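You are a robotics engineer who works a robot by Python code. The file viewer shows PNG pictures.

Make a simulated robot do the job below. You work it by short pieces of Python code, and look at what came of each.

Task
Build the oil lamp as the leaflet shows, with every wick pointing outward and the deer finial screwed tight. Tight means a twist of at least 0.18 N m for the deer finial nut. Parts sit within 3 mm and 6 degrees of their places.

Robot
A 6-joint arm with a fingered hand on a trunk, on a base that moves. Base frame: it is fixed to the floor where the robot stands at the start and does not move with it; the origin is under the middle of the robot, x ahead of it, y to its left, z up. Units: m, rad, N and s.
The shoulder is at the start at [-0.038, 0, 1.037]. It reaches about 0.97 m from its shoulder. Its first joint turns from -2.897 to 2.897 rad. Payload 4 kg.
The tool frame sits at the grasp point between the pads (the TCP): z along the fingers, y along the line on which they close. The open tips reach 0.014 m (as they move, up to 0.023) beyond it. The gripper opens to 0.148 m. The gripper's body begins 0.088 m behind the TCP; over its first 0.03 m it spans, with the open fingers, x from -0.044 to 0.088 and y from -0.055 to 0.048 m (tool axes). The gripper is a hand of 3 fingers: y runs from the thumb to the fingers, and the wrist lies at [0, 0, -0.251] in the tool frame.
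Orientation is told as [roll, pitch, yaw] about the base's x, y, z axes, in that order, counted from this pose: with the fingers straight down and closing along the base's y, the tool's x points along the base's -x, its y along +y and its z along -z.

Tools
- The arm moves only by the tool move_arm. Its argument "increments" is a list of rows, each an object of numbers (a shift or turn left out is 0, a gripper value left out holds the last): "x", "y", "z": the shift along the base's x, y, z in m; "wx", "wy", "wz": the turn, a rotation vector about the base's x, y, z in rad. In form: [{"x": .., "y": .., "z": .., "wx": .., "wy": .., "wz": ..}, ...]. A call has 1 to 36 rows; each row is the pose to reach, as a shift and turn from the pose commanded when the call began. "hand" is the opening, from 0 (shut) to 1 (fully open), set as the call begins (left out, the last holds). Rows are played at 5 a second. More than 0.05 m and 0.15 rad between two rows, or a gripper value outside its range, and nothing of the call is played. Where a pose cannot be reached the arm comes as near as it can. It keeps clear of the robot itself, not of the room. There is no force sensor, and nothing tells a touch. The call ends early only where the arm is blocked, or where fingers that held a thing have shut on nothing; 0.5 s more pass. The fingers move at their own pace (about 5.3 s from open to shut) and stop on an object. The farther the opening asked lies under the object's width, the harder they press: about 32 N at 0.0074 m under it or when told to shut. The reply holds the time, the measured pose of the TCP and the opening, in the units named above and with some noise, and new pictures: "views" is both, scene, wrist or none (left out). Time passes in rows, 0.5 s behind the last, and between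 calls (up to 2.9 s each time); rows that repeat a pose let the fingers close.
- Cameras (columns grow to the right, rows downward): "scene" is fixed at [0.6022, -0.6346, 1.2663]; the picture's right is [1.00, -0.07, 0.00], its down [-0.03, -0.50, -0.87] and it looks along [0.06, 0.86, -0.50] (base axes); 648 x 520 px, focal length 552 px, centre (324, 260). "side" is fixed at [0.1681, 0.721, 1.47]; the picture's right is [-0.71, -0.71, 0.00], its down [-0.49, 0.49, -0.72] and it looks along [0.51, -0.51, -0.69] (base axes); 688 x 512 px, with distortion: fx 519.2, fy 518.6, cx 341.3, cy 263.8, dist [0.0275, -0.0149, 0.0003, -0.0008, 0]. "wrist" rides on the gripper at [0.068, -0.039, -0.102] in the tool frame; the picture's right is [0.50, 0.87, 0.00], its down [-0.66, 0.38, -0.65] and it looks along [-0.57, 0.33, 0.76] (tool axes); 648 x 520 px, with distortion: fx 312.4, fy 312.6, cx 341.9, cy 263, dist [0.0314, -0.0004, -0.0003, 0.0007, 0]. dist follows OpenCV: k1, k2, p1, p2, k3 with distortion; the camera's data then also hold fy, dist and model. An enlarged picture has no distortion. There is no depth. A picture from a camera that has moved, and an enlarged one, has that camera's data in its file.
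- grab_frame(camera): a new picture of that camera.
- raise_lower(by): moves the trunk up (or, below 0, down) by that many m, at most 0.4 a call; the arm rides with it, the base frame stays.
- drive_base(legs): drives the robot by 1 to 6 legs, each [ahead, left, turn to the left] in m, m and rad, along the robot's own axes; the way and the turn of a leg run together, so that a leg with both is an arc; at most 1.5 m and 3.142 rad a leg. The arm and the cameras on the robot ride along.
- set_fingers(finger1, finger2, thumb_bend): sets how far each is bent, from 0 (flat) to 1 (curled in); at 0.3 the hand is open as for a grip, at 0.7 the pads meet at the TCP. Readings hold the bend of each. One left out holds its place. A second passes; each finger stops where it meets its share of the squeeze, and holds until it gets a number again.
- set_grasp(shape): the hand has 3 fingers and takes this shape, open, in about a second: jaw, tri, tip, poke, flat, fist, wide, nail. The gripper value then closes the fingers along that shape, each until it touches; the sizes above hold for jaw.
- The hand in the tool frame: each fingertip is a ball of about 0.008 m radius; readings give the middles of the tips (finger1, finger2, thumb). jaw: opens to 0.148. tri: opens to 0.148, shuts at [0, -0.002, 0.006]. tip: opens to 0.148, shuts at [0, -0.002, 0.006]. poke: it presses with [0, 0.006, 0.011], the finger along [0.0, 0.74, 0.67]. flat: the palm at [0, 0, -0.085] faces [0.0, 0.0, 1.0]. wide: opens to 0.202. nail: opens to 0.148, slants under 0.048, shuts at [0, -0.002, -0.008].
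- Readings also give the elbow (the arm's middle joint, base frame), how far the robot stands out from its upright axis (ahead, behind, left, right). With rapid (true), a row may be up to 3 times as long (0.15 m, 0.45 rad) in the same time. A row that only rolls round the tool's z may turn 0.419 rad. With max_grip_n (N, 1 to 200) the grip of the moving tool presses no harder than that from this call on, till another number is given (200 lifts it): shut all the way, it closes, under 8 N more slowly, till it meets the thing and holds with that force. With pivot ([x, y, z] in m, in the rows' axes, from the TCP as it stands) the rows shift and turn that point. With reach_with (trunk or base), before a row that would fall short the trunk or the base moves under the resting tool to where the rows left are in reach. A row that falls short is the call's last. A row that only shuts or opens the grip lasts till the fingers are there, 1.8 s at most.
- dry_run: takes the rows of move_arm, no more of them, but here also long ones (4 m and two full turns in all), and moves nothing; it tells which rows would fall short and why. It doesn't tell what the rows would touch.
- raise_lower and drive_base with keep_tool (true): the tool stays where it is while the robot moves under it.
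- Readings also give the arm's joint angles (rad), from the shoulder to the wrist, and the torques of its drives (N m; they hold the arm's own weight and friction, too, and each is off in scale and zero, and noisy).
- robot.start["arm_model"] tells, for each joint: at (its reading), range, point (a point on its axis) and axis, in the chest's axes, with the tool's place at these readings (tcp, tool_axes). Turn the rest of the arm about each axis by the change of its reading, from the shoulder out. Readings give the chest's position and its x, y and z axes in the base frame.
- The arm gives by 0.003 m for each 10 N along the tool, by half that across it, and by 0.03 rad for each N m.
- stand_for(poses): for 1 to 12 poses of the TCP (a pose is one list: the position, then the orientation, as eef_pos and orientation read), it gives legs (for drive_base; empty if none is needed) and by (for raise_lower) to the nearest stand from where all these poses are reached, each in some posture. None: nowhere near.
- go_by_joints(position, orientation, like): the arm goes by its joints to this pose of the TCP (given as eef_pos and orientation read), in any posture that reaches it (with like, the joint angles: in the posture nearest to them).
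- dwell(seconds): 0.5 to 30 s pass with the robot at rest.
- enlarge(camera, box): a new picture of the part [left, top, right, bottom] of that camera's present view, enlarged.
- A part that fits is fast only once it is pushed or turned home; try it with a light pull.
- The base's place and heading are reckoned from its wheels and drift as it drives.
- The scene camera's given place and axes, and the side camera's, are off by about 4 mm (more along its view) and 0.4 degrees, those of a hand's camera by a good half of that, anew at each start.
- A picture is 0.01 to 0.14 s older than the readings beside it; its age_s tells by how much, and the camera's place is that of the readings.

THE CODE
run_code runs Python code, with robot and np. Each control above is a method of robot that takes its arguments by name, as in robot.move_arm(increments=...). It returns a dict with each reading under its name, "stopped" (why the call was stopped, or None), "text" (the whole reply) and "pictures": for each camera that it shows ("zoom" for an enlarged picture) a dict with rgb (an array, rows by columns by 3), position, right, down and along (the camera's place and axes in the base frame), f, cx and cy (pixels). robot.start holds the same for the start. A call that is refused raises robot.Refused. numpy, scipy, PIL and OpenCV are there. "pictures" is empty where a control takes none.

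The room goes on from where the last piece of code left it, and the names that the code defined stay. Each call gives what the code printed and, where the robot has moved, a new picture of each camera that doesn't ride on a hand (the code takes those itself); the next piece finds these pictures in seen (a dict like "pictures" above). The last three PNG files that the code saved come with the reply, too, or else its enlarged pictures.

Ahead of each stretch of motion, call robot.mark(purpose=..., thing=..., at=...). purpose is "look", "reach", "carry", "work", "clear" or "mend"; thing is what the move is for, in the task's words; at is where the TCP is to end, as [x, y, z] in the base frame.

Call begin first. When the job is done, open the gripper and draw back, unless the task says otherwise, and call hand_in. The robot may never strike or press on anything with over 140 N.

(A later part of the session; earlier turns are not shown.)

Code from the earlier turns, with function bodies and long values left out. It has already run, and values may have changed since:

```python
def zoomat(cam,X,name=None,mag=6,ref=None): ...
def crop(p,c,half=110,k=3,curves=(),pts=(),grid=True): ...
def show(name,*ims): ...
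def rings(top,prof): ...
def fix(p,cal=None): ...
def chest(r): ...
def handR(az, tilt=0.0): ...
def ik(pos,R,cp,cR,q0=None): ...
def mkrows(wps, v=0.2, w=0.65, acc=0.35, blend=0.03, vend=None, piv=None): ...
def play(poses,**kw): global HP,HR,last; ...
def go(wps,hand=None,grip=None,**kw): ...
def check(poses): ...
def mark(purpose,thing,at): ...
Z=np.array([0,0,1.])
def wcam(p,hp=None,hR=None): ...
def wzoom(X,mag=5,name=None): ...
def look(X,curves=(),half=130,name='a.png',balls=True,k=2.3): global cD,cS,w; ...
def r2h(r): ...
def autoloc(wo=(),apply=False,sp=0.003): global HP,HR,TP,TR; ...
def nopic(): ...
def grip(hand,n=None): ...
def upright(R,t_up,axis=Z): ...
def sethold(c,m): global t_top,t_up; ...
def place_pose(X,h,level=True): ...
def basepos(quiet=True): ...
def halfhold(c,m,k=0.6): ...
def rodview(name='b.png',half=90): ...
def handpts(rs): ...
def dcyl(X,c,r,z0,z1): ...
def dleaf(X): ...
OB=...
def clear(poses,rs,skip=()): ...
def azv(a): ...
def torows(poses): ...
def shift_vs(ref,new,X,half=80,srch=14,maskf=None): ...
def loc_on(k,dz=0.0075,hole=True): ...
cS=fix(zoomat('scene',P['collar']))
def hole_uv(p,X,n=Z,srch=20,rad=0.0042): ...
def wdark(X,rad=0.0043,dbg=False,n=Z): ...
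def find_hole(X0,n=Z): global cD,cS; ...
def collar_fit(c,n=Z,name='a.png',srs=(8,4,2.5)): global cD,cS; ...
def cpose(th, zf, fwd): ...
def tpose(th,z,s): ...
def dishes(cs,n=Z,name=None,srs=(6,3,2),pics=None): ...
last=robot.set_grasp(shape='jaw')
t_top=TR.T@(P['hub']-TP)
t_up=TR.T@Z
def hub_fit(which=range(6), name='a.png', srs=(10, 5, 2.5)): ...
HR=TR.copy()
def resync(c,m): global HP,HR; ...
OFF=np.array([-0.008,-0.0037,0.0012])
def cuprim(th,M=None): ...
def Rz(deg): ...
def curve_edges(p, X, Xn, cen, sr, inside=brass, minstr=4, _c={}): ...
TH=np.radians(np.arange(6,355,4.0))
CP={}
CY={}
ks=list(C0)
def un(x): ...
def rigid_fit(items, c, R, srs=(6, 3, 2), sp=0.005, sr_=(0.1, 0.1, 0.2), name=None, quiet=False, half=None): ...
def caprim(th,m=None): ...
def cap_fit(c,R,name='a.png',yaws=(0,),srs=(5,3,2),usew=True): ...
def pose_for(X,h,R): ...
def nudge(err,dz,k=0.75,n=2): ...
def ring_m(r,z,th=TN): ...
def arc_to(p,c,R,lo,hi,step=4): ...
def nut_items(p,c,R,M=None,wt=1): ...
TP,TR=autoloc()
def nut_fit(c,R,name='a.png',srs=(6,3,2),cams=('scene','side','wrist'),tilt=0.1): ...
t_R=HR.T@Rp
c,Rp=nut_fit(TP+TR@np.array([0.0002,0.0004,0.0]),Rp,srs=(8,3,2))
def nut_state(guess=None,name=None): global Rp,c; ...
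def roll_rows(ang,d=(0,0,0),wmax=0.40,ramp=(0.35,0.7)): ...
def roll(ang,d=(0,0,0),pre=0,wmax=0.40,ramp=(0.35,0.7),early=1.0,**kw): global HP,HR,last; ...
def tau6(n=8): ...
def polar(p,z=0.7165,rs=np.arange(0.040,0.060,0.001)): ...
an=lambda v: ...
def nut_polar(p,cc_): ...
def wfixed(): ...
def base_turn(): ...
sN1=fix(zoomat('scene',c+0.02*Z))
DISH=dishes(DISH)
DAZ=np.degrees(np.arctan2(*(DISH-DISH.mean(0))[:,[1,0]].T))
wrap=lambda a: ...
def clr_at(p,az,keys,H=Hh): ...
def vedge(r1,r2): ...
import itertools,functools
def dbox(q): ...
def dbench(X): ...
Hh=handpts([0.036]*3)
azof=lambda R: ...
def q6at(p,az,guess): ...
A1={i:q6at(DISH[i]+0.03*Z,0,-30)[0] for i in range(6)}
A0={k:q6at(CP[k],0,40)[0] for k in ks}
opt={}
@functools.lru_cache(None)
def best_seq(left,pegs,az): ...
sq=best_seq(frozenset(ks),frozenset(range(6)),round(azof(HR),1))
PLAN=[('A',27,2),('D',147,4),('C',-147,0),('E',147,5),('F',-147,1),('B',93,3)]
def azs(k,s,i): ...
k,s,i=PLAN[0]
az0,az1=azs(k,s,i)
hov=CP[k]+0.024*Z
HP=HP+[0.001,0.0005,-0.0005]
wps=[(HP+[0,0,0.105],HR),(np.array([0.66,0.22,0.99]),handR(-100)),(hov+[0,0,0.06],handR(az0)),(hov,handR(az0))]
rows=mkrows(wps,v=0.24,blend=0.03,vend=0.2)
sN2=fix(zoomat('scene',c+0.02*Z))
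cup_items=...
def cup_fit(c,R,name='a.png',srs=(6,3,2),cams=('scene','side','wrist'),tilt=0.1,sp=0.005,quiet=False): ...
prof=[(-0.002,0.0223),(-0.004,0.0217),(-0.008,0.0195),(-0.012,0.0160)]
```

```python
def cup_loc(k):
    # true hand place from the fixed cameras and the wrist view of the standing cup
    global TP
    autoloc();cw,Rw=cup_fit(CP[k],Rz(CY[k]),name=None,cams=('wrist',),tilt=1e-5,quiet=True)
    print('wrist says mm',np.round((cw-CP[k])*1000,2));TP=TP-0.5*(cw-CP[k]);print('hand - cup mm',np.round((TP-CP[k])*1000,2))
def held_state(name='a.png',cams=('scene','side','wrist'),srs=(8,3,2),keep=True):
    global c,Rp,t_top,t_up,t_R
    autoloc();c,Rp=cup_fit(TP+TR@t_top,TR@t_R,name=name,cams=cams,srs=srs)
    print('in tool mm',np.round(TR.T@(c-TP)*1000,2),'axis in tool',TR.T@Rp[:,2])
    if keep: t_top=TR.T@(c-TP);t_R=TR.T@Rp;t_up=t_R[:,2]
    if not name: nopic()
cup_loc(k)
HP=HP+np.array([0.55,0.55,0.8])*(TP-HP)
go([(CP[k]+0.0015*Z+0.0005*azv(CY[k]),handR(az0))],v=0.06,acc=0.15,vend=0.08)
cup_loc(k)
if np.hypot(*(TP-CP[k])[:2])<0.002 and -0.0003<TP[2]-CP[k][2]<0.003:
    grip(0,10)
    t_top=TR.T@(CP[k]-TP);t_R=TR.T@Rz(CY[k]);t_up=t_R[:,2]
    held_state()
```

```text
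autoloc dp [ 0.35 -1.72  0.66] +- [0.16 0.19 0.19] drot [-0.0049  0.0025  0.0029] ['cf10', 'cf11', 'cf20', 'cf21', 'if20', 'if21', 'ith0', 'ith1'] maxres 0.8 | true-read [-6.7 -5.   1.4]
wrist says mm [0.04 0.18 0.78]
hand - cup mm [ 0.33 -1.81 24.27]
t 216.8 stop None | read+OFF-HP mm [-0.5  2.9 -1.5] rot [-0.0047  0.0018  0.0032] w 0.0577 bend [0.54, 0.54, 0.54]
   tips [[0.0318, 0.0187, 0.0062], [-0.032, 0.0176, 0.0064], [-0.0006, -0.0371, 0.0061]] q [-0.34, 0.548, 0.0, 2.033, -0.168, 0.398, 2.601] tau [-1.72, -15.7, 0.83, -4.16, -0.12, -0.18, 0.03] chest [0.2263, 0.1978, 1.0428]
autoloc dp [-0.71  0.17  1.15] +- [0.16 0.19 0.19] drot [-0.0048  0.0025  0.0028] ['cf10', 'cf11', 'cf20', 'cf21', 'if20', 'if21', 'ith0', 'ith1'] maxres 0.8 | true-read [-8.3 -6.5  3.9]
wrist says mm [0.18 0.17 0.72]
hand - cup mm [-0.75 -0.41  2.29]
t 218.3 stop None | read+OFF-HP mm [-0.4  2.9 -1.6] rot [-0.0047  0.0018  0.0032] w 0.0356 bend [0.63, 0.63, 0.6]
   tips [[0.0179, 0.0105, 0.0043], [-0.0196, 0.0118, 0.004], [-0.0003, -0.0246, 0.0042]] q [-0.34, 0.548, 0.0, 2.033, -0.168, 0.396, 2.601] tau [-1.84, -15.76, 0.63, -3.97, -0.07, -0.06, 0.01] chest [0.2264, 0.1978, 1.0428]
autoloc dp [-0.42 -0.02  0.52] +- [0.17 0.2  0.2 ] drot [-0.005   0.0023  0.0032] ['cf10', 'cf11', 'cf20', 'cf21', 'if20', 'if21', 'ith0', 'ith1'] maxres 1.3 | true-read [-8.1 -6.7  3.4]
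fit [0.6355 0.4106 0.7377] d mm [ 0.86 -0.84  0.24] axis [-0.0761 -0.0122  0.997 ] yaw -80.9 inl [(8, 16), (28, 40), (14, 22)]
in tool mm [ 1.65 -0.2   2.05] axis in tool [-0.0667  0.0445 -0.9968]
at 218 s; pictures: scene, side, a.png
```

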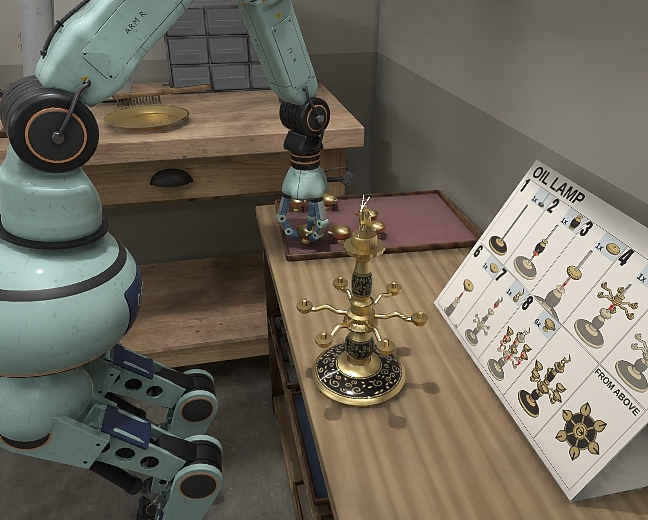

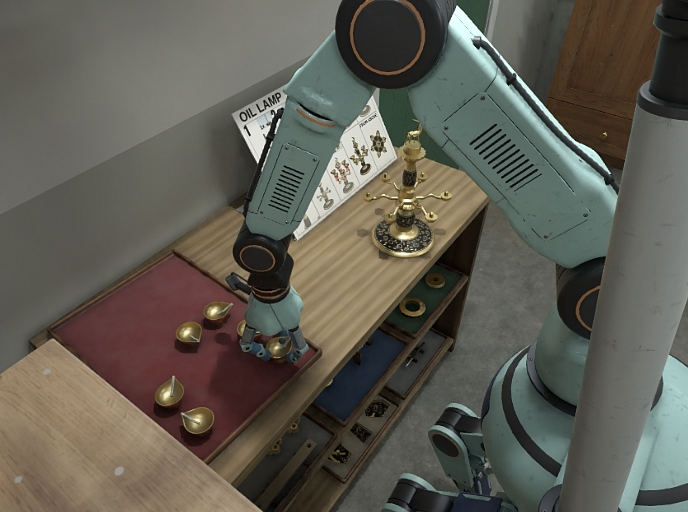

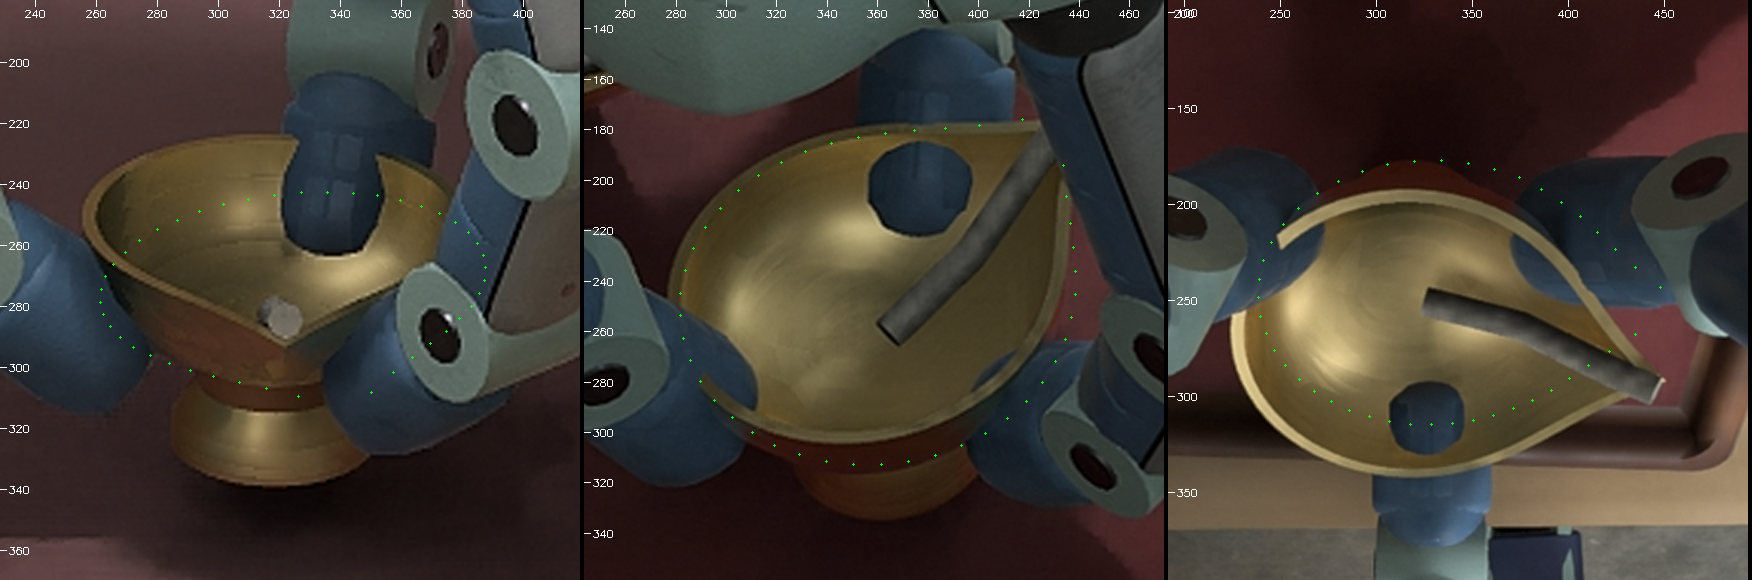

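```python
def cup_search(c0,R0,dzs=(0,0.002,0.004,0.006,0.008),cams=('scene','side','wrist'),name='a.png'):
    ps=[(wcam(wzoom(c0+0.003*Z,1.6),TP,TR) if cam=='wrist' else fix(zoomat(cam,c0))) for cam in cams];it=sum([cup_items(p) for p in ps],[])
    b=max([rigid_fit(it,c0+dz*Z,R0,srs=(10,5,2),sr_=(0.1,0.1,0.2),quiet=True) for dz in dzs],key=lambda o:o[2])
    return rigid_fit(it,b[0],b[1],srs=(5,3,2),sr_=(0.1,0.1,0.2),name=name)[:2]
c,Rp=cup_search(CP[k],Rz(CY[k]))
print('in tool mm',np.round(TR.T@(c-TP)*1000,2),'axis in tool',TR.T@Rp[:,2])
for t in last['fingertips']:
    v=Rp.T@(TP+TR@np.array(t)-c);print('tip in cup: r',np.hypot(*v[:2]),'z',v[2],'az',an(v))
```

```text
fit [0.6339 0.4131 0.7447] d mm [ 0.01  0.   -0.  ] axis [0.0309 0.0107 0.9995] yaw -90.0 inl [(56, 62), (76, 76), (78, 79)]
in tool mm [-0.79 -1.9  -4.99] axis in tool [ 0.0245 -0.0157 -0.9996]
tip in cup: r 0.02254158793440222 z -0.009020171641512198 az 35.75639960540315
tip in cup: r 0.023000526993955644 z -0.009661383373930622 az -75.17652834409459
tip in cup: r 0.022848406070698365 z -0.00881447303288062 az 156.91974699990783
at 218 s; pictures: a.png
```

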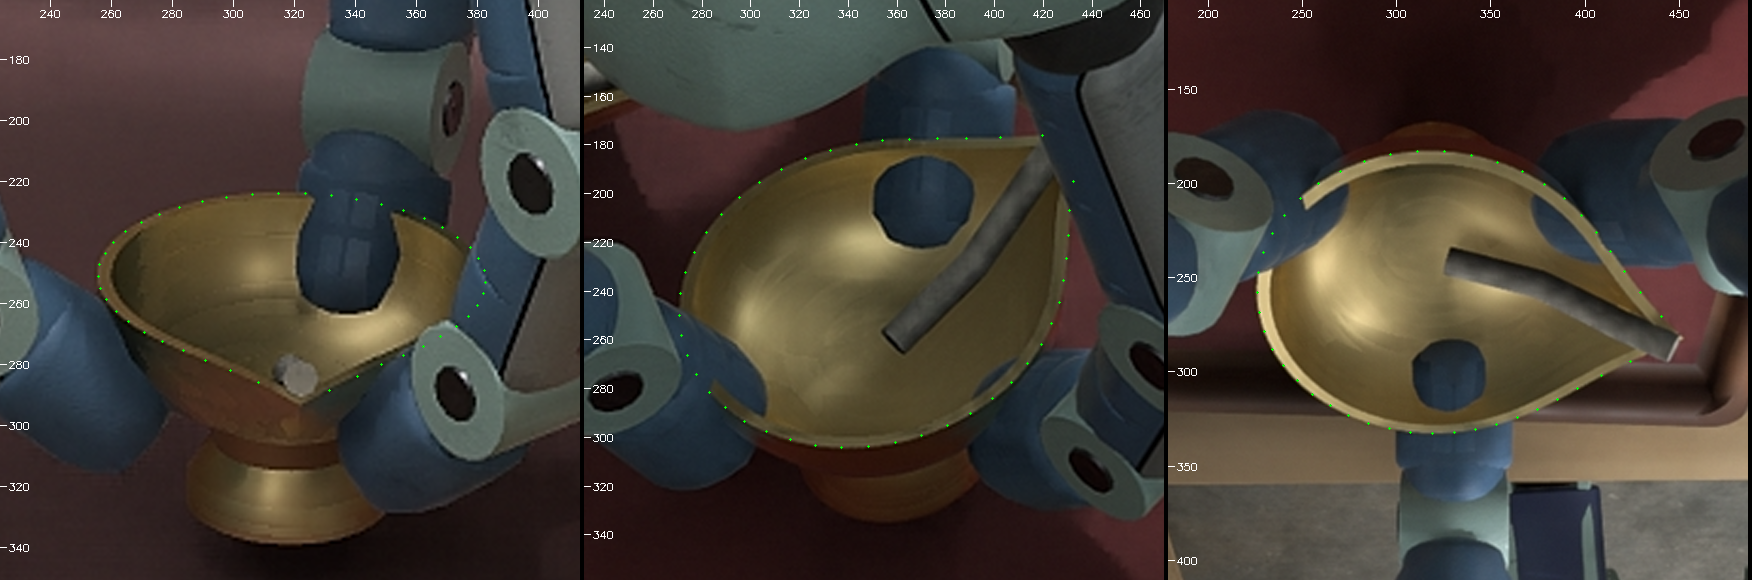

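```python
t_top=TR.T@(c-TP);t_R=TR.T@Rp;t_up=t_R[:,2]
HP=TP.copy()
mark('carry','oil cup',DISH[i]+0.024*Z)
play(mkrows([(HP+[0,0,0.015],HR),(HP+[0.003,-0.012,0.045],Rz(8)@HR)],v=0.08,acc=0.15),max_grip_n=6)
held_state()
for t in last['fingertips']:
    v=Rp.T@(TP+TR@np.array(t)-c);print('tip in cup: r',np.hypot(*v[:2]),'z',v[2],'az',an(v))
```

```text
t 220.0 stop None | read+OFF-HP mm [-1.6  3.3 -2.7] rot [-0.003   0.0048  0.0026] w 0.0354 bend [0.63, 0.63, 0.6]
   tips [[0.0191, 0.0096, 0.0049], [-0.0191, 0.0099, 0.0047], [-0.0002, -0.0248, 0.0051]] q [-0.319, 0.438, 0.0, 2.051, -0.122, 0.485, 2.395] tau [-2.27, -15.32, 0.84, -4.68, -0.03, 0.08, 0.02] chest [0.2264, 0.1978, 1.0428]
autoloc dp [-0.59  1.21 -1.09] +- [0.21 0.21 0.2 ] drot [-0.0032  0.0053  0.0025] ['cf10', 'cf11', 'cf20', 'cf21', 'if20', 'if21', 'ith0', 'ith1'] maxres 2.9 | true-read [-7.  -5.8  2.8]
fit [0.6364 0.4028 0.7885] d mm [ 0.36  0.54 -0.13] axis [0.0305 0.0166 0.9994] yaw -82.4 inl [(49, 74), (77, 77), (79, 80)]
in tool mm [-0.56 -2.51 -4.86] axis in tool [ 0.0214 -0.0189 -0.9996]
tip in cup: r 0.023176008464891762 z -0.009564761491421518 az 38.097001136306346
tip in cup: r 0.02202680029721113 z -0.010187726839105953 az -77.22459892052812
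tip in cup: r 0.02248168132687783 z -0.0095280686829249 az 157.60931065383025
at 220 s; pictures: scene, side, a.png
```

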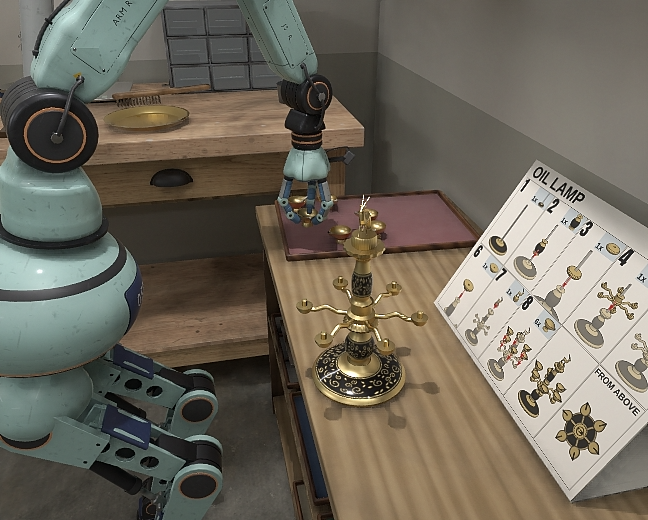

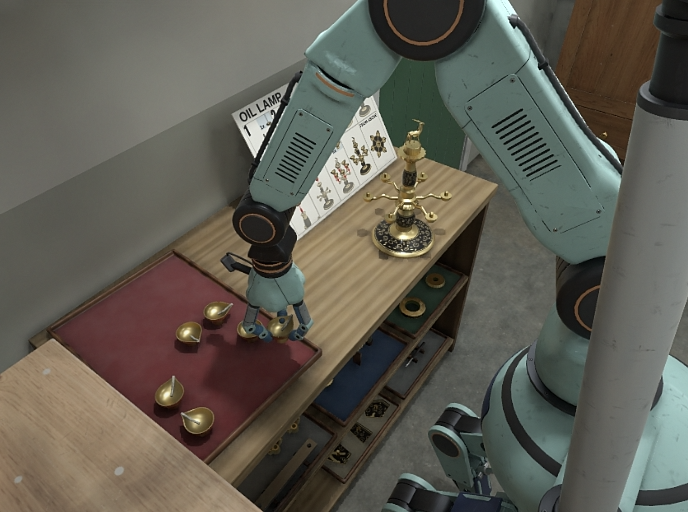

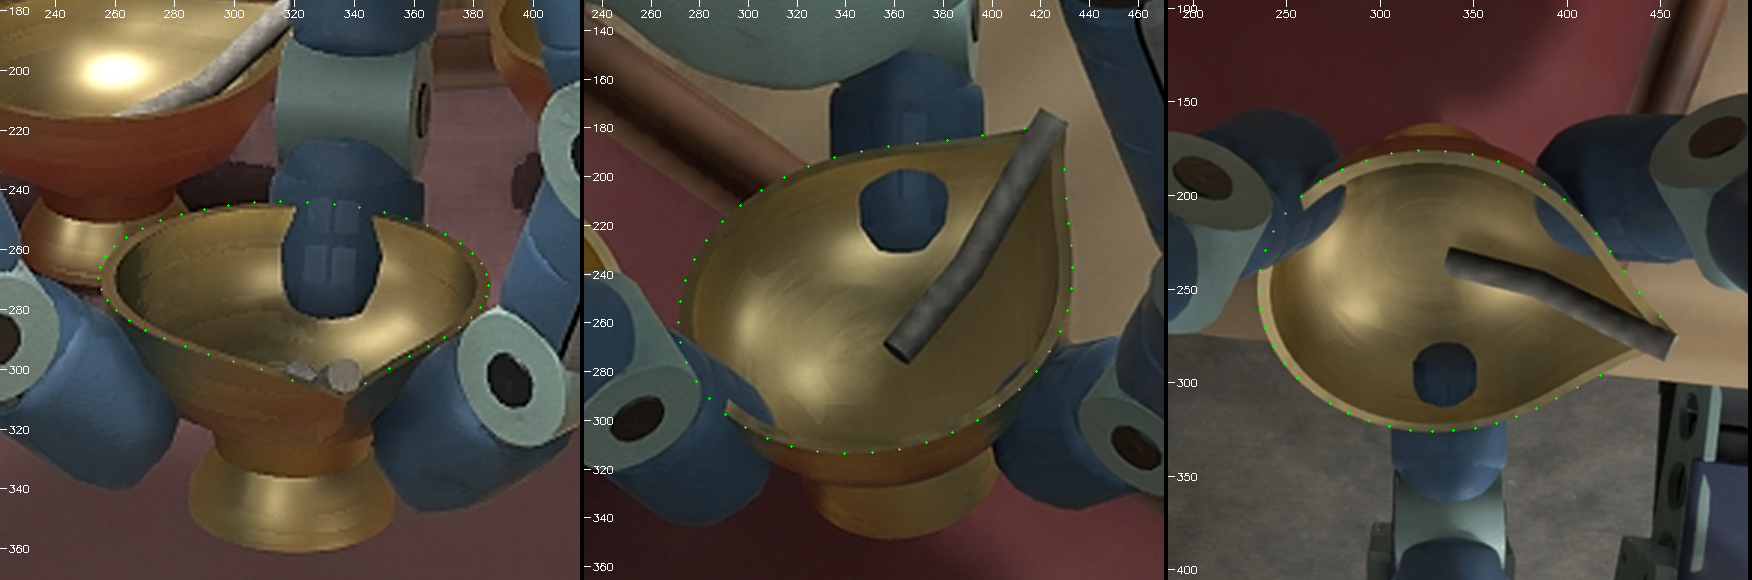

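```python
HC=0.028;PEGH=0.0095
def cup_pose(i,h,dxy=(0,0)):
    R=Rz(DAZ[i])@t_R.T;return DISH[i]+np.r_[dxy,HC+h]-R@t_top,R
def cup_clear(rows,skip=()):
    best={}
    pts=np.vstack([cuprim(TH[::4]),[[0.034,0,0.002]],ring_m(0.012,-HC)[0][::8],ring_m(0.018,-0.011)[0][::8]])
    for j,(p,R) in enumerate(rows):
        X=p+(t_top+pts@t_R.T)@R.T
        for kk,o in OB.items():
            if kk in skip: continue
            d=dcyl(X,*o).min()
            if kk not in best or d<best[kk][0]: best[kk]=(d,j)
    print('cup clear',{kk:(round(v[0]*1000),v[1]) for kk,v in best.items() if v[0]<0.03})
OB.pop('cup'+k,None);OB.pop('sp'+k,None)
HP=TP.copy();HR=TR.copy()
tg,Rl=cup_pose(i,PEGH+0.005)
wps=[(HP+[0.03,-0.06,0.06],Rz(40)@HR),(tg+0.045*azv(70)+0.016*Z,Rl),(tg+0.012*Z,Rl),(tg,Rl)]
rows=mkrows(wps,v=0.2,w=0.7,acc=0.25,blend=0.04,vend=0.12);check(rows);clear(rows,0.024);cup_clear(rows)
print(Rl[:,2])
```

```text
24 rows; qmin [-0.3114  0.3041  1.6584 -0.1199  0.4935 -0.7864  0.    ] qmax [0.4497 0.477  2.0505 0.1111 0.8868 2.3623 0.    ]
clear mm {'collarL': (48, 23, 30), 'hubL': (35, 23, 32), 'ringL': (13, 23, 15), 'cupB': (50, 0, 0), 'spB': (39, 0, 0), 'slim1': (17, 23, 39), 'slim2': (15, 23, 39), 'slim3': (16, 22, 39), 'slim4': (13, 22, 39), 'cap1': (6, 21, 39), 'cap2': (3, 21, 39), 'nut': (15, 21, 41), 'deerL': (20, 21, 42), 'head': (44, 22, 61)}
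cup clear {'ringL': (5, 23)}
[-0.0261  0.0115 -0.9996]
at 220 s; pictures: none, as the robot has not moved
```

```python
def turned(tg,R,deg):
    cen=tg+R@t_top;R2=Rz(deg)@R;return cen-R2@t_top,R2
tg,Rl=turned(*cup_pose(i,PEGH+0.005),-1.5)
p2,R2=turned(tg+0.006*Z,Rl,-5);p1,R1=turned(tg+0.045*azv(65)+0.010*Z,Rl,-15)
wps=[(HP+[0.03,-0.06,0.06],Rz(30)@HR),(p1,R1),(p2,R2),(tg,Rl)]
rows=mkrows(wps,v=0.2,w=0.7,acc=0.25,blend=0.04,vend=0.12);check(rows);clear(rows,0.024);cup_clear(rows)
play(rows)
held_state()
def foot_err(i):
    e=c-HC*Rp[:,2]-DISH[i];print('foot - dish mm',np.round(e*1000,2),'yaw err',round(wrap(an(Rp[:,0])-DAZ[i]),1),'tilt',np.round(Rp[:2,2],3));return e
e=foot_err(i)
```

```text
22 rows; qmin [-0.3098  0.3064  1.6501 -0.119   0.4949 -0.7614  0.    ] qmax [0.4507 0.477  2.0505 0.1137 0.8784 2.3595 0.    ]
clear mm {'collarL': (48, 21, 30), 'hubL': (35, 21, 32), 'ringL': (13, 21, 15), 'cupB': (50, 0, 0), 'spB': (39, 0, 0), 'slim1': (18, 21, 39), 'slim2': (16, 21, 39), 'slim3': (17, 21, 39), 'slim4': (14, 21, 39), 'cap1': (10, 21, 41), 'cap2': (5, 21, 41), 'nut': (18, 20, 41), 'deerL': (21, 19, 61), 'head': (44, 19, 61)}
cup clear {'ringL': (5, 21)}
t 224.8 stop None | read+OFF-HP mm [0.6 0.1 0.5] rot [ 0.0047  0.0032 -0.0033] w 0.0367 bend [0.63, 0.63, 0.6]
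   tips [[0.0204, 0.0104, 0.0058], [-0.0199, 0.0114, 0.0057], [0.0004, -0.0234, 0.0039]] q [0.449, 0.48, 0.0, 1.67, 0.112, 0.859, -0.756] tau [0.53, -16.59, 0.88, -5.55, -0.09, -0.08, 0.08] chest [0.2264, 0.1978, 1.0428]
autoloc dp [1.15 0.13 1.05] +- [0.12 0.16 0.14] drot [ 0.0046  0.0029 -0.0035] ['cf20', 'cf21', 'cth1', 'if10', 'if11', 'ith0', 'ith1'] maxres 3.4 | true-read [-7.4 -3.7  1.7]
fit [0.7563 0.0608 0.8637] d mm [1.37 0.71 1.33] axis [ 0.0035 -0.0112  0.9999] yaw 45.0 inl [(67, 67), (65, 72), (76, 77)]
in tool mm [-0.41 -1.   -6.21] axis in tool [ 0.0151 -0.0209 -0.9997]
foot - dish mm [ 2.43  1.14 16.87] yaw err -0.8 tilt [ 0.004 -0.011]
at 225 s; pictures: scene, side, a.png
```

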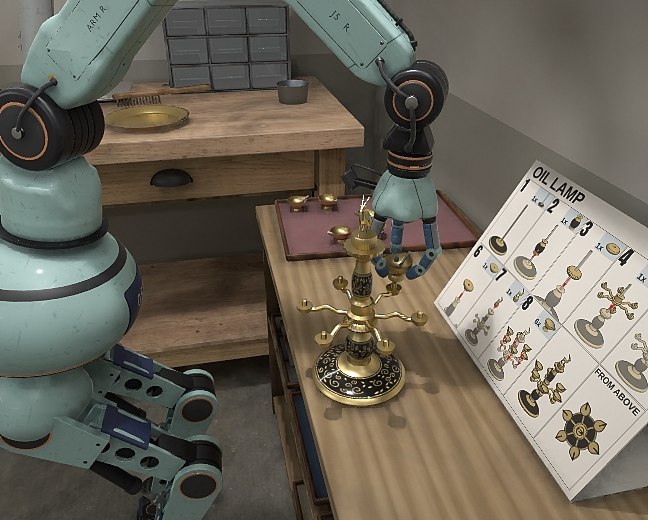

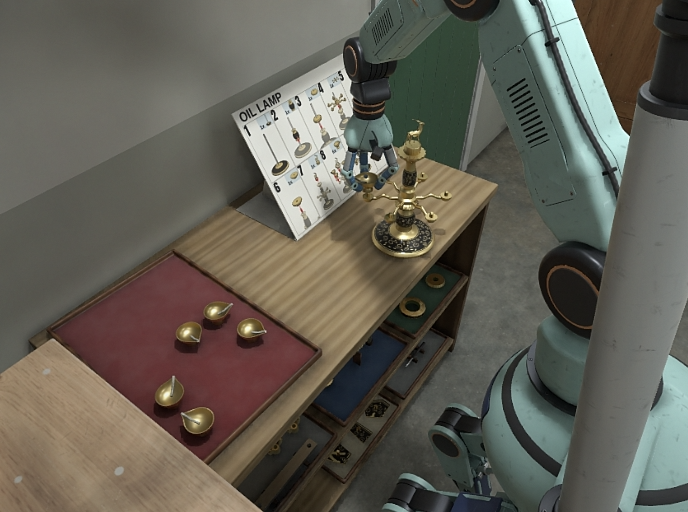

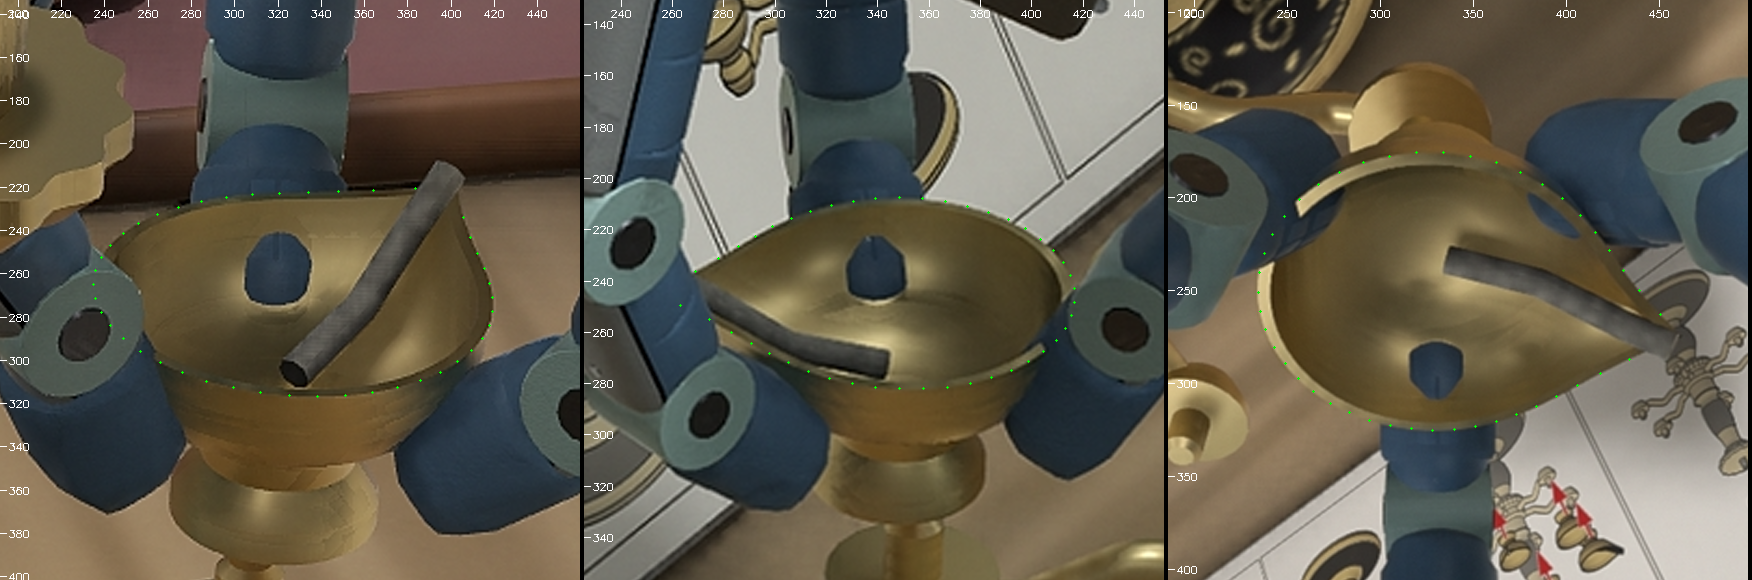

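```python
nudge(e,-(e[2]-PEGH-0.0018),k=0.7)
held_state(name=None);e=foot_err(i)
```

```text
t 225.6 stop None | read+OFF-HP mm [0.9 1.  1.2] rot [-0.0012  0.0018 -0.0043] w 0.0349 bend [0.62, 0.62, 0.6]
   tips [[0.0199, 0.0104, 0.0053], [-0.0199, 0.0114, 0.0057], [-0.0002, -0.0235, 0.0056]] q [0.45, 0.487, 0.0, 1.679, 0.113, 0.845, -0.759] tau [0.9, -16.87, 0.86, -5.9, -0.11, 0.18, 0.01] chest [0.2264, 0.1978, 1.0428]
autoloc dp [1.41 0.55 1.28] +- [0.12 0.15 0.13] drot [-0.0009  0.0019 -0.0051] ['cf20', 'cf21', 'cth1', 'if10', 'if11', 'ith0', 'ith1'] maxres 1.8 | true-read [-7.4 -4.2  1.3]
fit [0.7552 0.0604 0.8579] d mm [ 0.32 -0.07 -0.39] axis [ 0.0131 -0.0211  0.9997] yaw 44.2 inl [(71, 72), (68, 74), (75, 76)]
in tool mm [-0.6  -0.73 -5.84] axis in tool [-0.0032 -0.0172 -0.9998]
foot - dish mm [ 1.03  1.01 11.15] yaw err -1.6 tilt [ 0.013 -0.021]
at 226 s; pictures: scene, side, a.png
```

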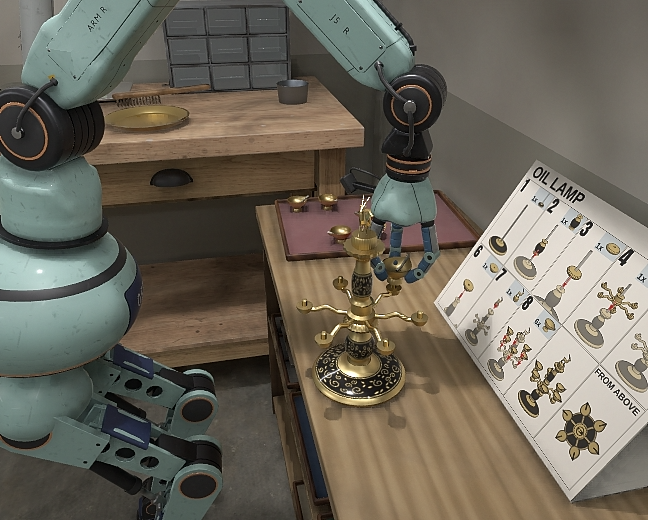

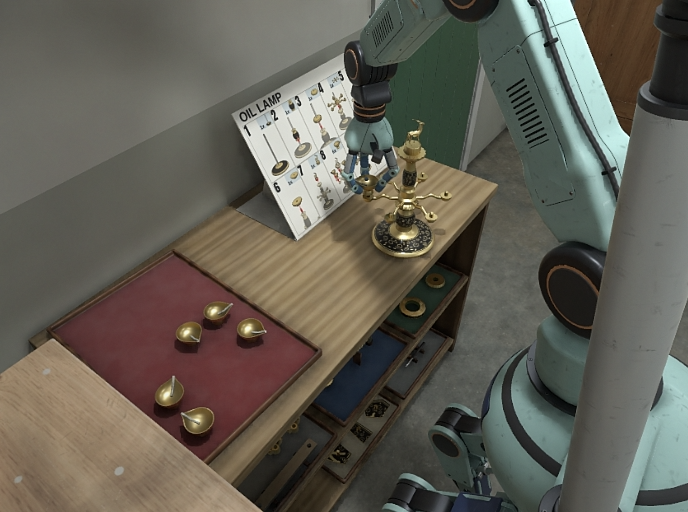

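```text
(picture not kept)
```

```python
d=np.r_[-0.85*e[:2],0]
play([(HP+d*min(1,(j+1)/1.5)-Z*z,HR) for j,z in enumerate((0.0005,0.0015,0.003,0.0048,0.0065))])
held_state();e=foot_err(i)
```

```text
t 226.9 stop None | read+OFF-HP mm [ 0.6  1.5 -0.9] rot [ 0.0012  0.0039 -0.0043] w 0.0349 bend [0.62, 0.62, 0.6]
   tips [[0.0199, 0.0104, 0.0053], [-0.0199, 0.0114, 0.0057], [-0.0009, -0.0233, 0.0038]] q [0.45, 0.497, 0.0, 1.686, 0.115, 0.827, -0.763] tau [0.37, -17.41, 0.66, -5.88, -0.1, 0.0, 0.05] chest [0.2264, 0.1977, 1.0428]
autoloc dp [0.76 0.32 0.33] +- [0.12 0.15 0.13] drot [ 0.0013  0.004  -0.0049] ['cf20', 'cf21', 'cth1', 'if10', 'if11', 'ith0', 'ith1'] maxres 2.0 | true-read [-7.9 -4.9  2.5]
fit [0.7537 0.0594 0.8507] d mm [0.04 0.04 0.23] axis [ 0.009  -0.0223  0.9997] yaw 44.5 inl [(70, 70), (67, 74), (76, 76)]
in tool mm [-0.57 -0.68 -6.07] axis in tool [ 0.0001 -0.0225 -0.9997]
foot - dish mm [-0.33 -0.01  3.94] yaw err -1.3 tilt [ 0.009 -0.022]
at 227 s; pictures: scene, side, a.png
```

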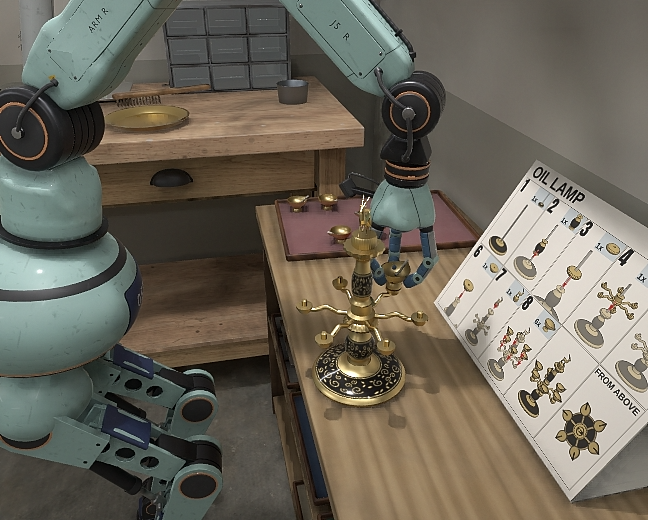

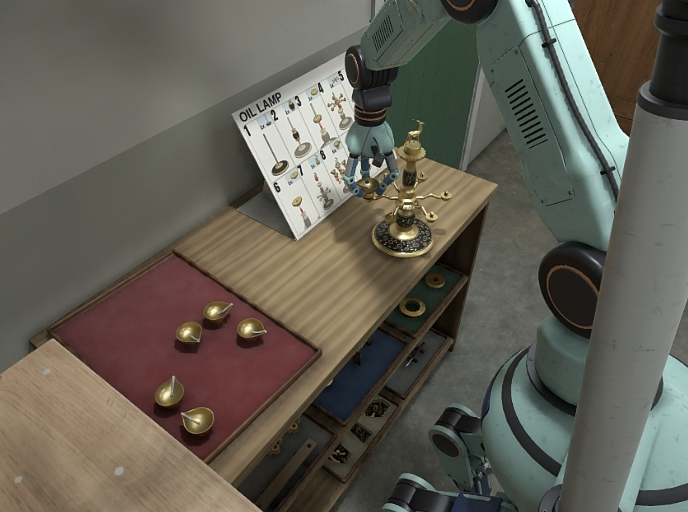

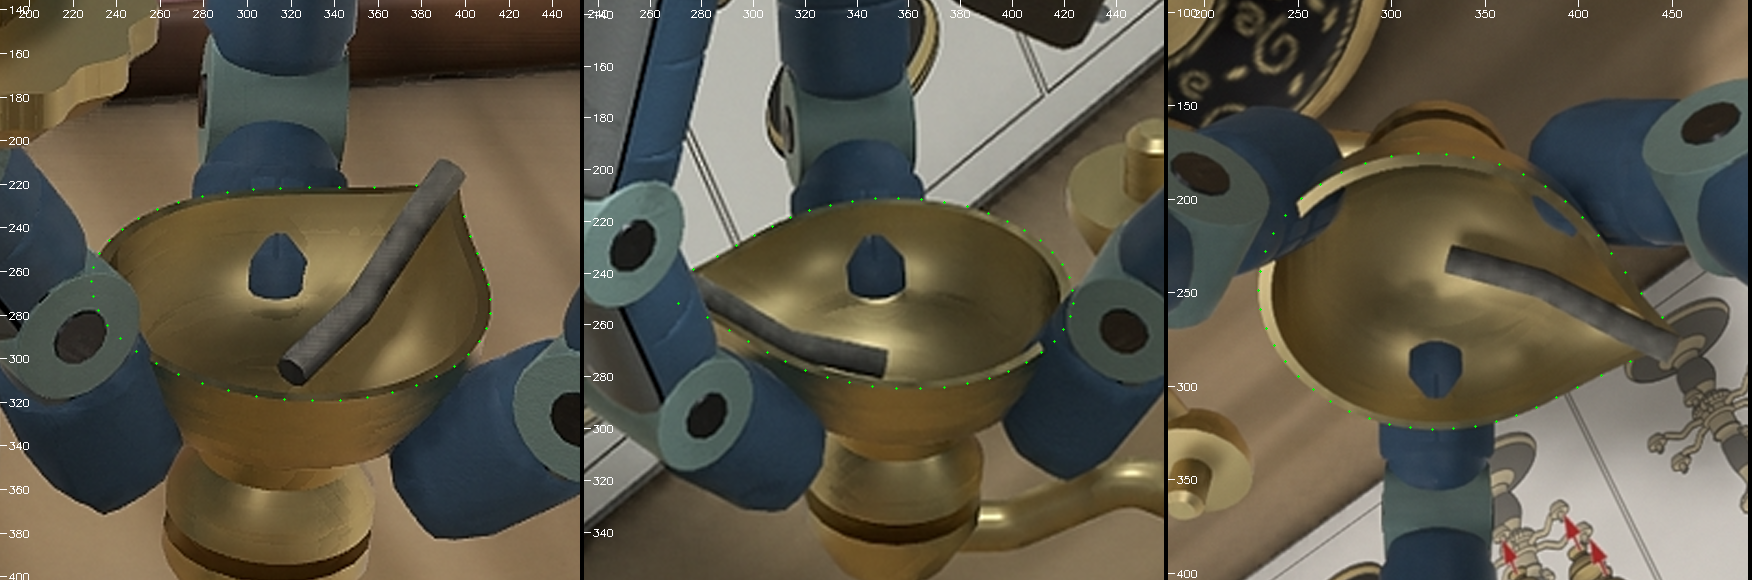

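```python
mark('work','oil cup',DISH[i]+0.022*Z)
Rn=Rz(1.0)@HR
play([(HP+np.r_[0.0002,0.0002,0]-Z*z,Rn) for z in (0.0017,0.0034,0.005)])
held_state();e=foot_err(i)
```

```text
t 227.8 stop None | read+OFF-HP mm [1.5 0.3 0.7] rot [-0.0007  0.0031 -0.0057] w 0.0352 bend [0.62, 0.63, 0.6]
   tips [[0.0199, 0.0104, 0.0053], [-0.0188, 0.0119, 0.0048], [-0.0009, -0.0233, 0.0038]] q [0.45, 0.504, 0.0, 1.686, 0.115, 0.82, -0.778] tau [0.47, -15.96, 0.96, -5.06, -0.17, -0.07, 0.05] chest [0.2263, 0.1978, 1.0428]
autoloc dp [0.96 0.06 1.42] +- [0.12 0.15 0.13] drot [-0.0006  0.0031 -0.0062] ['cf20', 'cf21', 'cth1', 'if10', 'if11', 'ith0', 'ith1'] maxres 1.7 | true-read [-8.6 -3.9  1.9]
fit [0.7538 0.0599 0.8476] d mm [-0.36  0.57  0.8 ] axis [-0.0039 -0.0014  1.    ] yaw 45.7 inl [(70, 71), (69, 71), (77, 77)]
in tool mm [ 0.12 -0.79 -6.85] axis in tool [ 0.0224 -0.0261 -0.9994]
foot - dish mm [ 0.08 -0.07  0.83] yaw err -0.1 tilt [-0.004 -0.001]
at 228 s; pictures: scene, side, a.png
```

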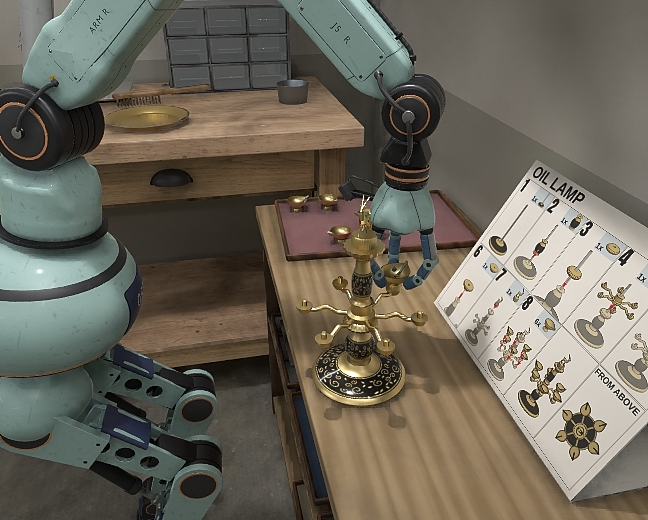

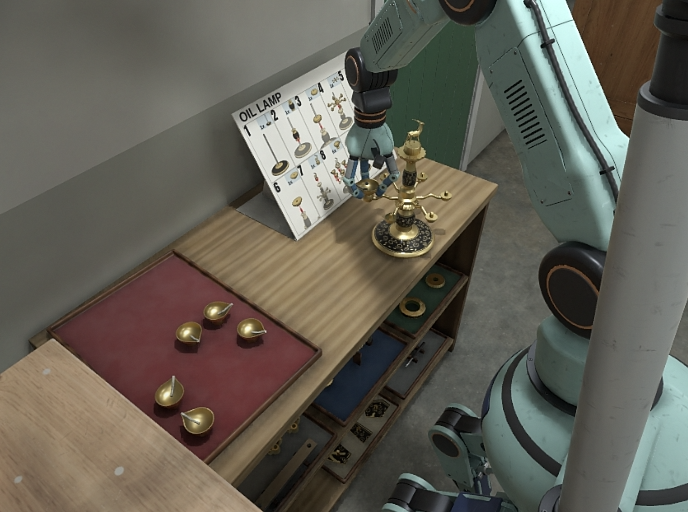

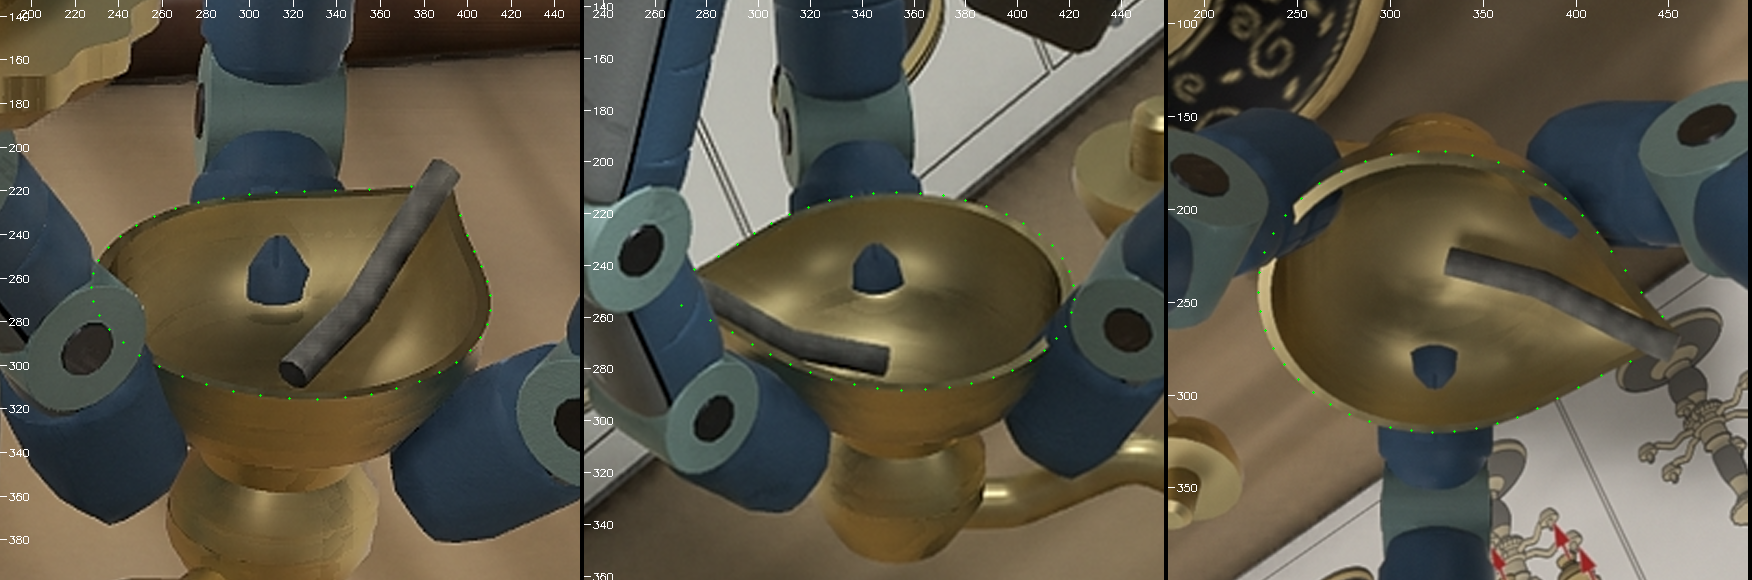

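```python
s0=fix(zoomat('scene',DISH[i]));d0=fix(zoomat('side',DISH[i]))
play([(HP+Z*z,HR) for z in (0.0014,0.0028)])
held_state(name=None,keep=False);e=foot_err(i)
s1=fix(zoomat('scene',DISH[i]));d1=fix(zoomat('side',DISH[i]))
show('a.png',crop(s0,DISH[i],65,3.4),crop(s1,DISH[i],65,3.4),crop(d0,DISH[i],50,4.4),crop(d1,DISH[i],50,4.4))
```

```text
t 228.4 stop None | read+OFF-HP mm [ 0.3  0.4 -0.5] rot [ 0.0011  0.0039 -0.0057] w 0.0348 bend [0.62, 0.63, 0.6]
   tips [[0.0199, 0.0104, 0.0053], [-0.0188, 0.0119, 0.0048], [0.0, -0.0237, 0.0042]] q [0.45, 0.501, 0.0, 1.686, 0.115, 0.824, -0.78] tau [0.53, -17.22, 0.85, -5.67, -0.08, 0.15, 0.05] chest [0.2263, 0.1978, 1.0428]
autoloc dp [ 0.77 -0.38  0.28] +- [0.11 0.14 0.12] drot [ 0.001   0.0039 -0.006 ] ['cf20', 'cf21', 'cth1', 'if10', 'if11', 'ith0', 'ith1'] maxres 1.3 | true-read [-7.6 -4.5  2. ]
fit [0.7551 0.06   0.8486] d mm [ 1.56  0.55 -0.72] axis [ 0.0311 -0.0359  0.9989] yaw 49.3 inl [(29, 44), (57, 74), (43, 64)]
in tool mm [-0.03  0.87 -6.18] axis in tool [-0.0215 -0.0082 -0.9997]
foot - dish mm [0.47 0.99 1.8 ] yaw err 3.4 tilt [ 0.031 -0.036]
at 228 s; pictures: scene, side, a.png
```

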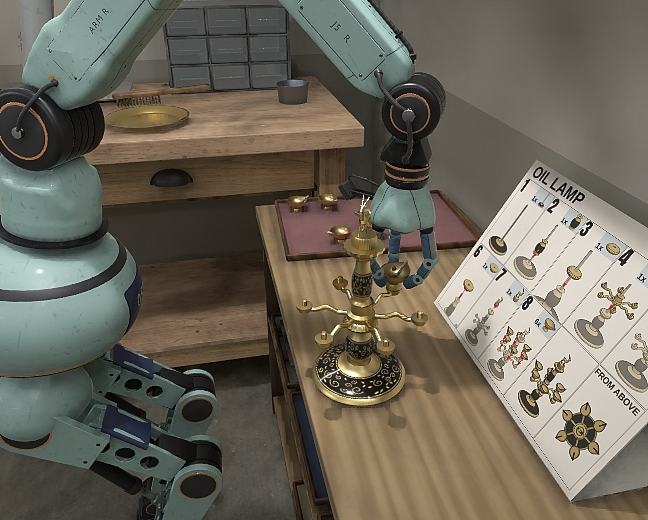

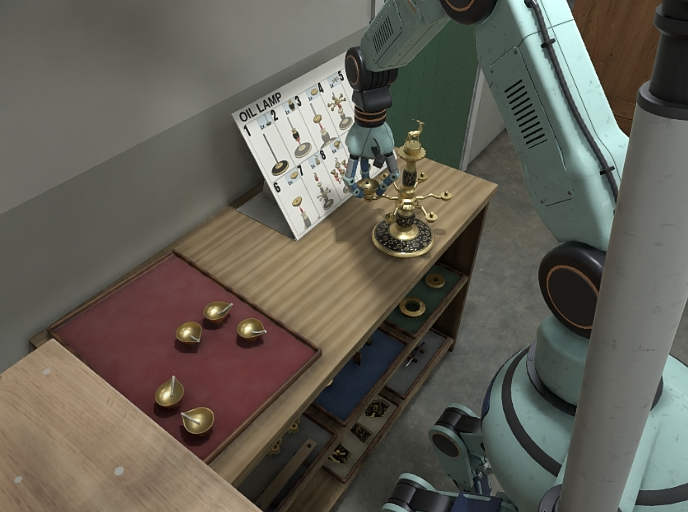

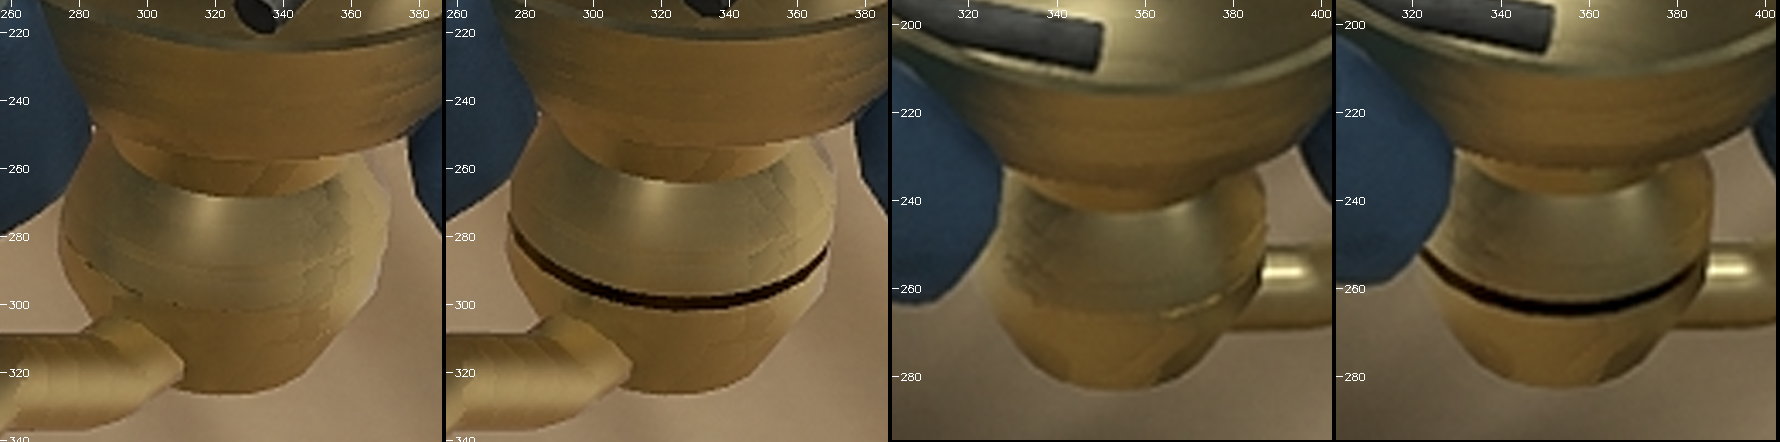

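```python
HC=0.0287
play([(HP-Z*z+[0,0.0002,0],HR) for z in (0.0013,0.0026)])
held_state();e=foot_err(i)
# exit and way to the next cup
def exit_rows(i,nxt,sgn,via=()):
    k2,s2,i2=nxt;a0,a1=azs(k2,s2,i2);hov=CP[k2]+0.022*Z;az=azof(HR);az=az+wrap(azs(*PLAN[n_])[1]-az)*0+360*np.round((azs(*PLAN[n_])[1]-az)/360)
    p1=HP+0.036*Z;p2=p1+0.045*azv(DAZ[i])+0.012*Z
    wps=[(HP+0.012*Z,Rz(4*sgn)@HR),(p1,Rz(11*sgn)@HR),(p2,handR(az+12*sgn))]
    pts=[p2]+[np.array(v,float) for v in via]+[hov+0.05*Z];L=np.r_[0,np.cumsum([np.linalg.norm(b-a) for a,b in zip(pts,pts[1:])])]
    for q,l in zip(pts[1:],L[1:]): wps.append((q,handR(az+12*sgn+(a0-az-12*sgn)*l/L[-1])))
    wps.append((hov,handR(a0)))
    return mkrows(wps,v=0.22,w=0.7,acc=0.2,blend=0.025,vend=0.18)
n_=0
OB['cupL2']=(DISH[2],0.0225,0.835,0.848);OB['spL2']=(DISH[2]+0.027*azv(DAZ[2]),0.007,0.842,0.852)
rows=exit_rows(i,PLAN[1],-1);check(rows);clear(rows,0.036)
for p,R in rows[:7]: print(p-HP,azof(R))
```

```text
t 229.2 stop None | read+OFF-HP mm [ 1.1 -0.2  0.2] rot [ 0.0011  0.0039 -0.0057] w 0.0348 bend [0.62, 0.63, 0.6]
   tips [[0.0199, 0.0104, 0.0053], [-0.0188, 0.0119, 0.0048], [0.0, -0.0237, 0.0042]] q [0.45, 0.504, 0.0, 1.686, 0.115, 0.82, -0.78] tau [0.65, -16.69, 0.83, -5.76, -0.12, 0.12, 0.01] chest [0.2264, 0.1978, 1.0428]
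autoloc dp [ 0.9  -0.57  1.57] +- [0.12 0.15 0.13] drot [ 0.0011  0.004  -0.0061] ['cf20', 'cf21', 'cth1', 'if10', 'if11', 'ith0', 'ith1'] maxres 1.6 | true-read [-8.2 -4.   2.6]
fit [0.7536 0.0594 0.8479] d mm [-0.08 -0.09 -0.07] axis [-0.0104 -0.0144  0.9998] yaw 45.9 inl [(72, 73), (69, 72), (74, 75)]
in tool mm [ 0.06 -0.9  -6.78] axis in tool [ 0.0151 -0.0374 -0.9992]
foot - dish mm [ 0.14 -0.24  0.41] yaw err 0.1 tilt [-0.01  -0.014]
19 rows; qmin [-0.354   0.4461  1.3395 -0.0858  0.8177 -0.77    0.    ] qmax [0.4554 0.8038 1.6931 0.1164 0.9073 0.0084 0.    ]
clear mm {'vaseL': (42, 0, 30), 'collarL': (28, 0, 30), 'hubL': (19, 0, 33), 'ringL': (-3, 0, 15), 'cupB': (45, 18, 31), 'cupC': (25, 18, 15), 'cupD': (12, 18, 30), 'spD': (8, 18, 30), 'slim1': (8, 0, 39), 'slim2': (10, 0, 39), 'slim3': (13, 0, 39), 'slim4': (12, 2, 39), 'cap1': (7, 2, 41), 'cap2': (2, 2, 41), 'nut': (15, 2, 41), 'deerL': (18, 2, 61), 'head': (41, 2, 61), 'cupL2': (4, 2, 15), 'spL2': (5, 2, 0)}
[0.     0.     0.0027] 23.518185659055227
[0.     0.     0.0095] 21.252278357212845
[0.     0.     0.0216] 17.596760883910807
[0.005  0.0052 0.0362] 13.745611262940843
[0.0249 0.0286 0.045 ] 12.753870554103422
[0.0309 0.067  0.0413] 14.095927750227773
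[0.0303 0.1092 0.0332] 16.145093604911814
at 229 s; pictures: scene, side, a.png
```

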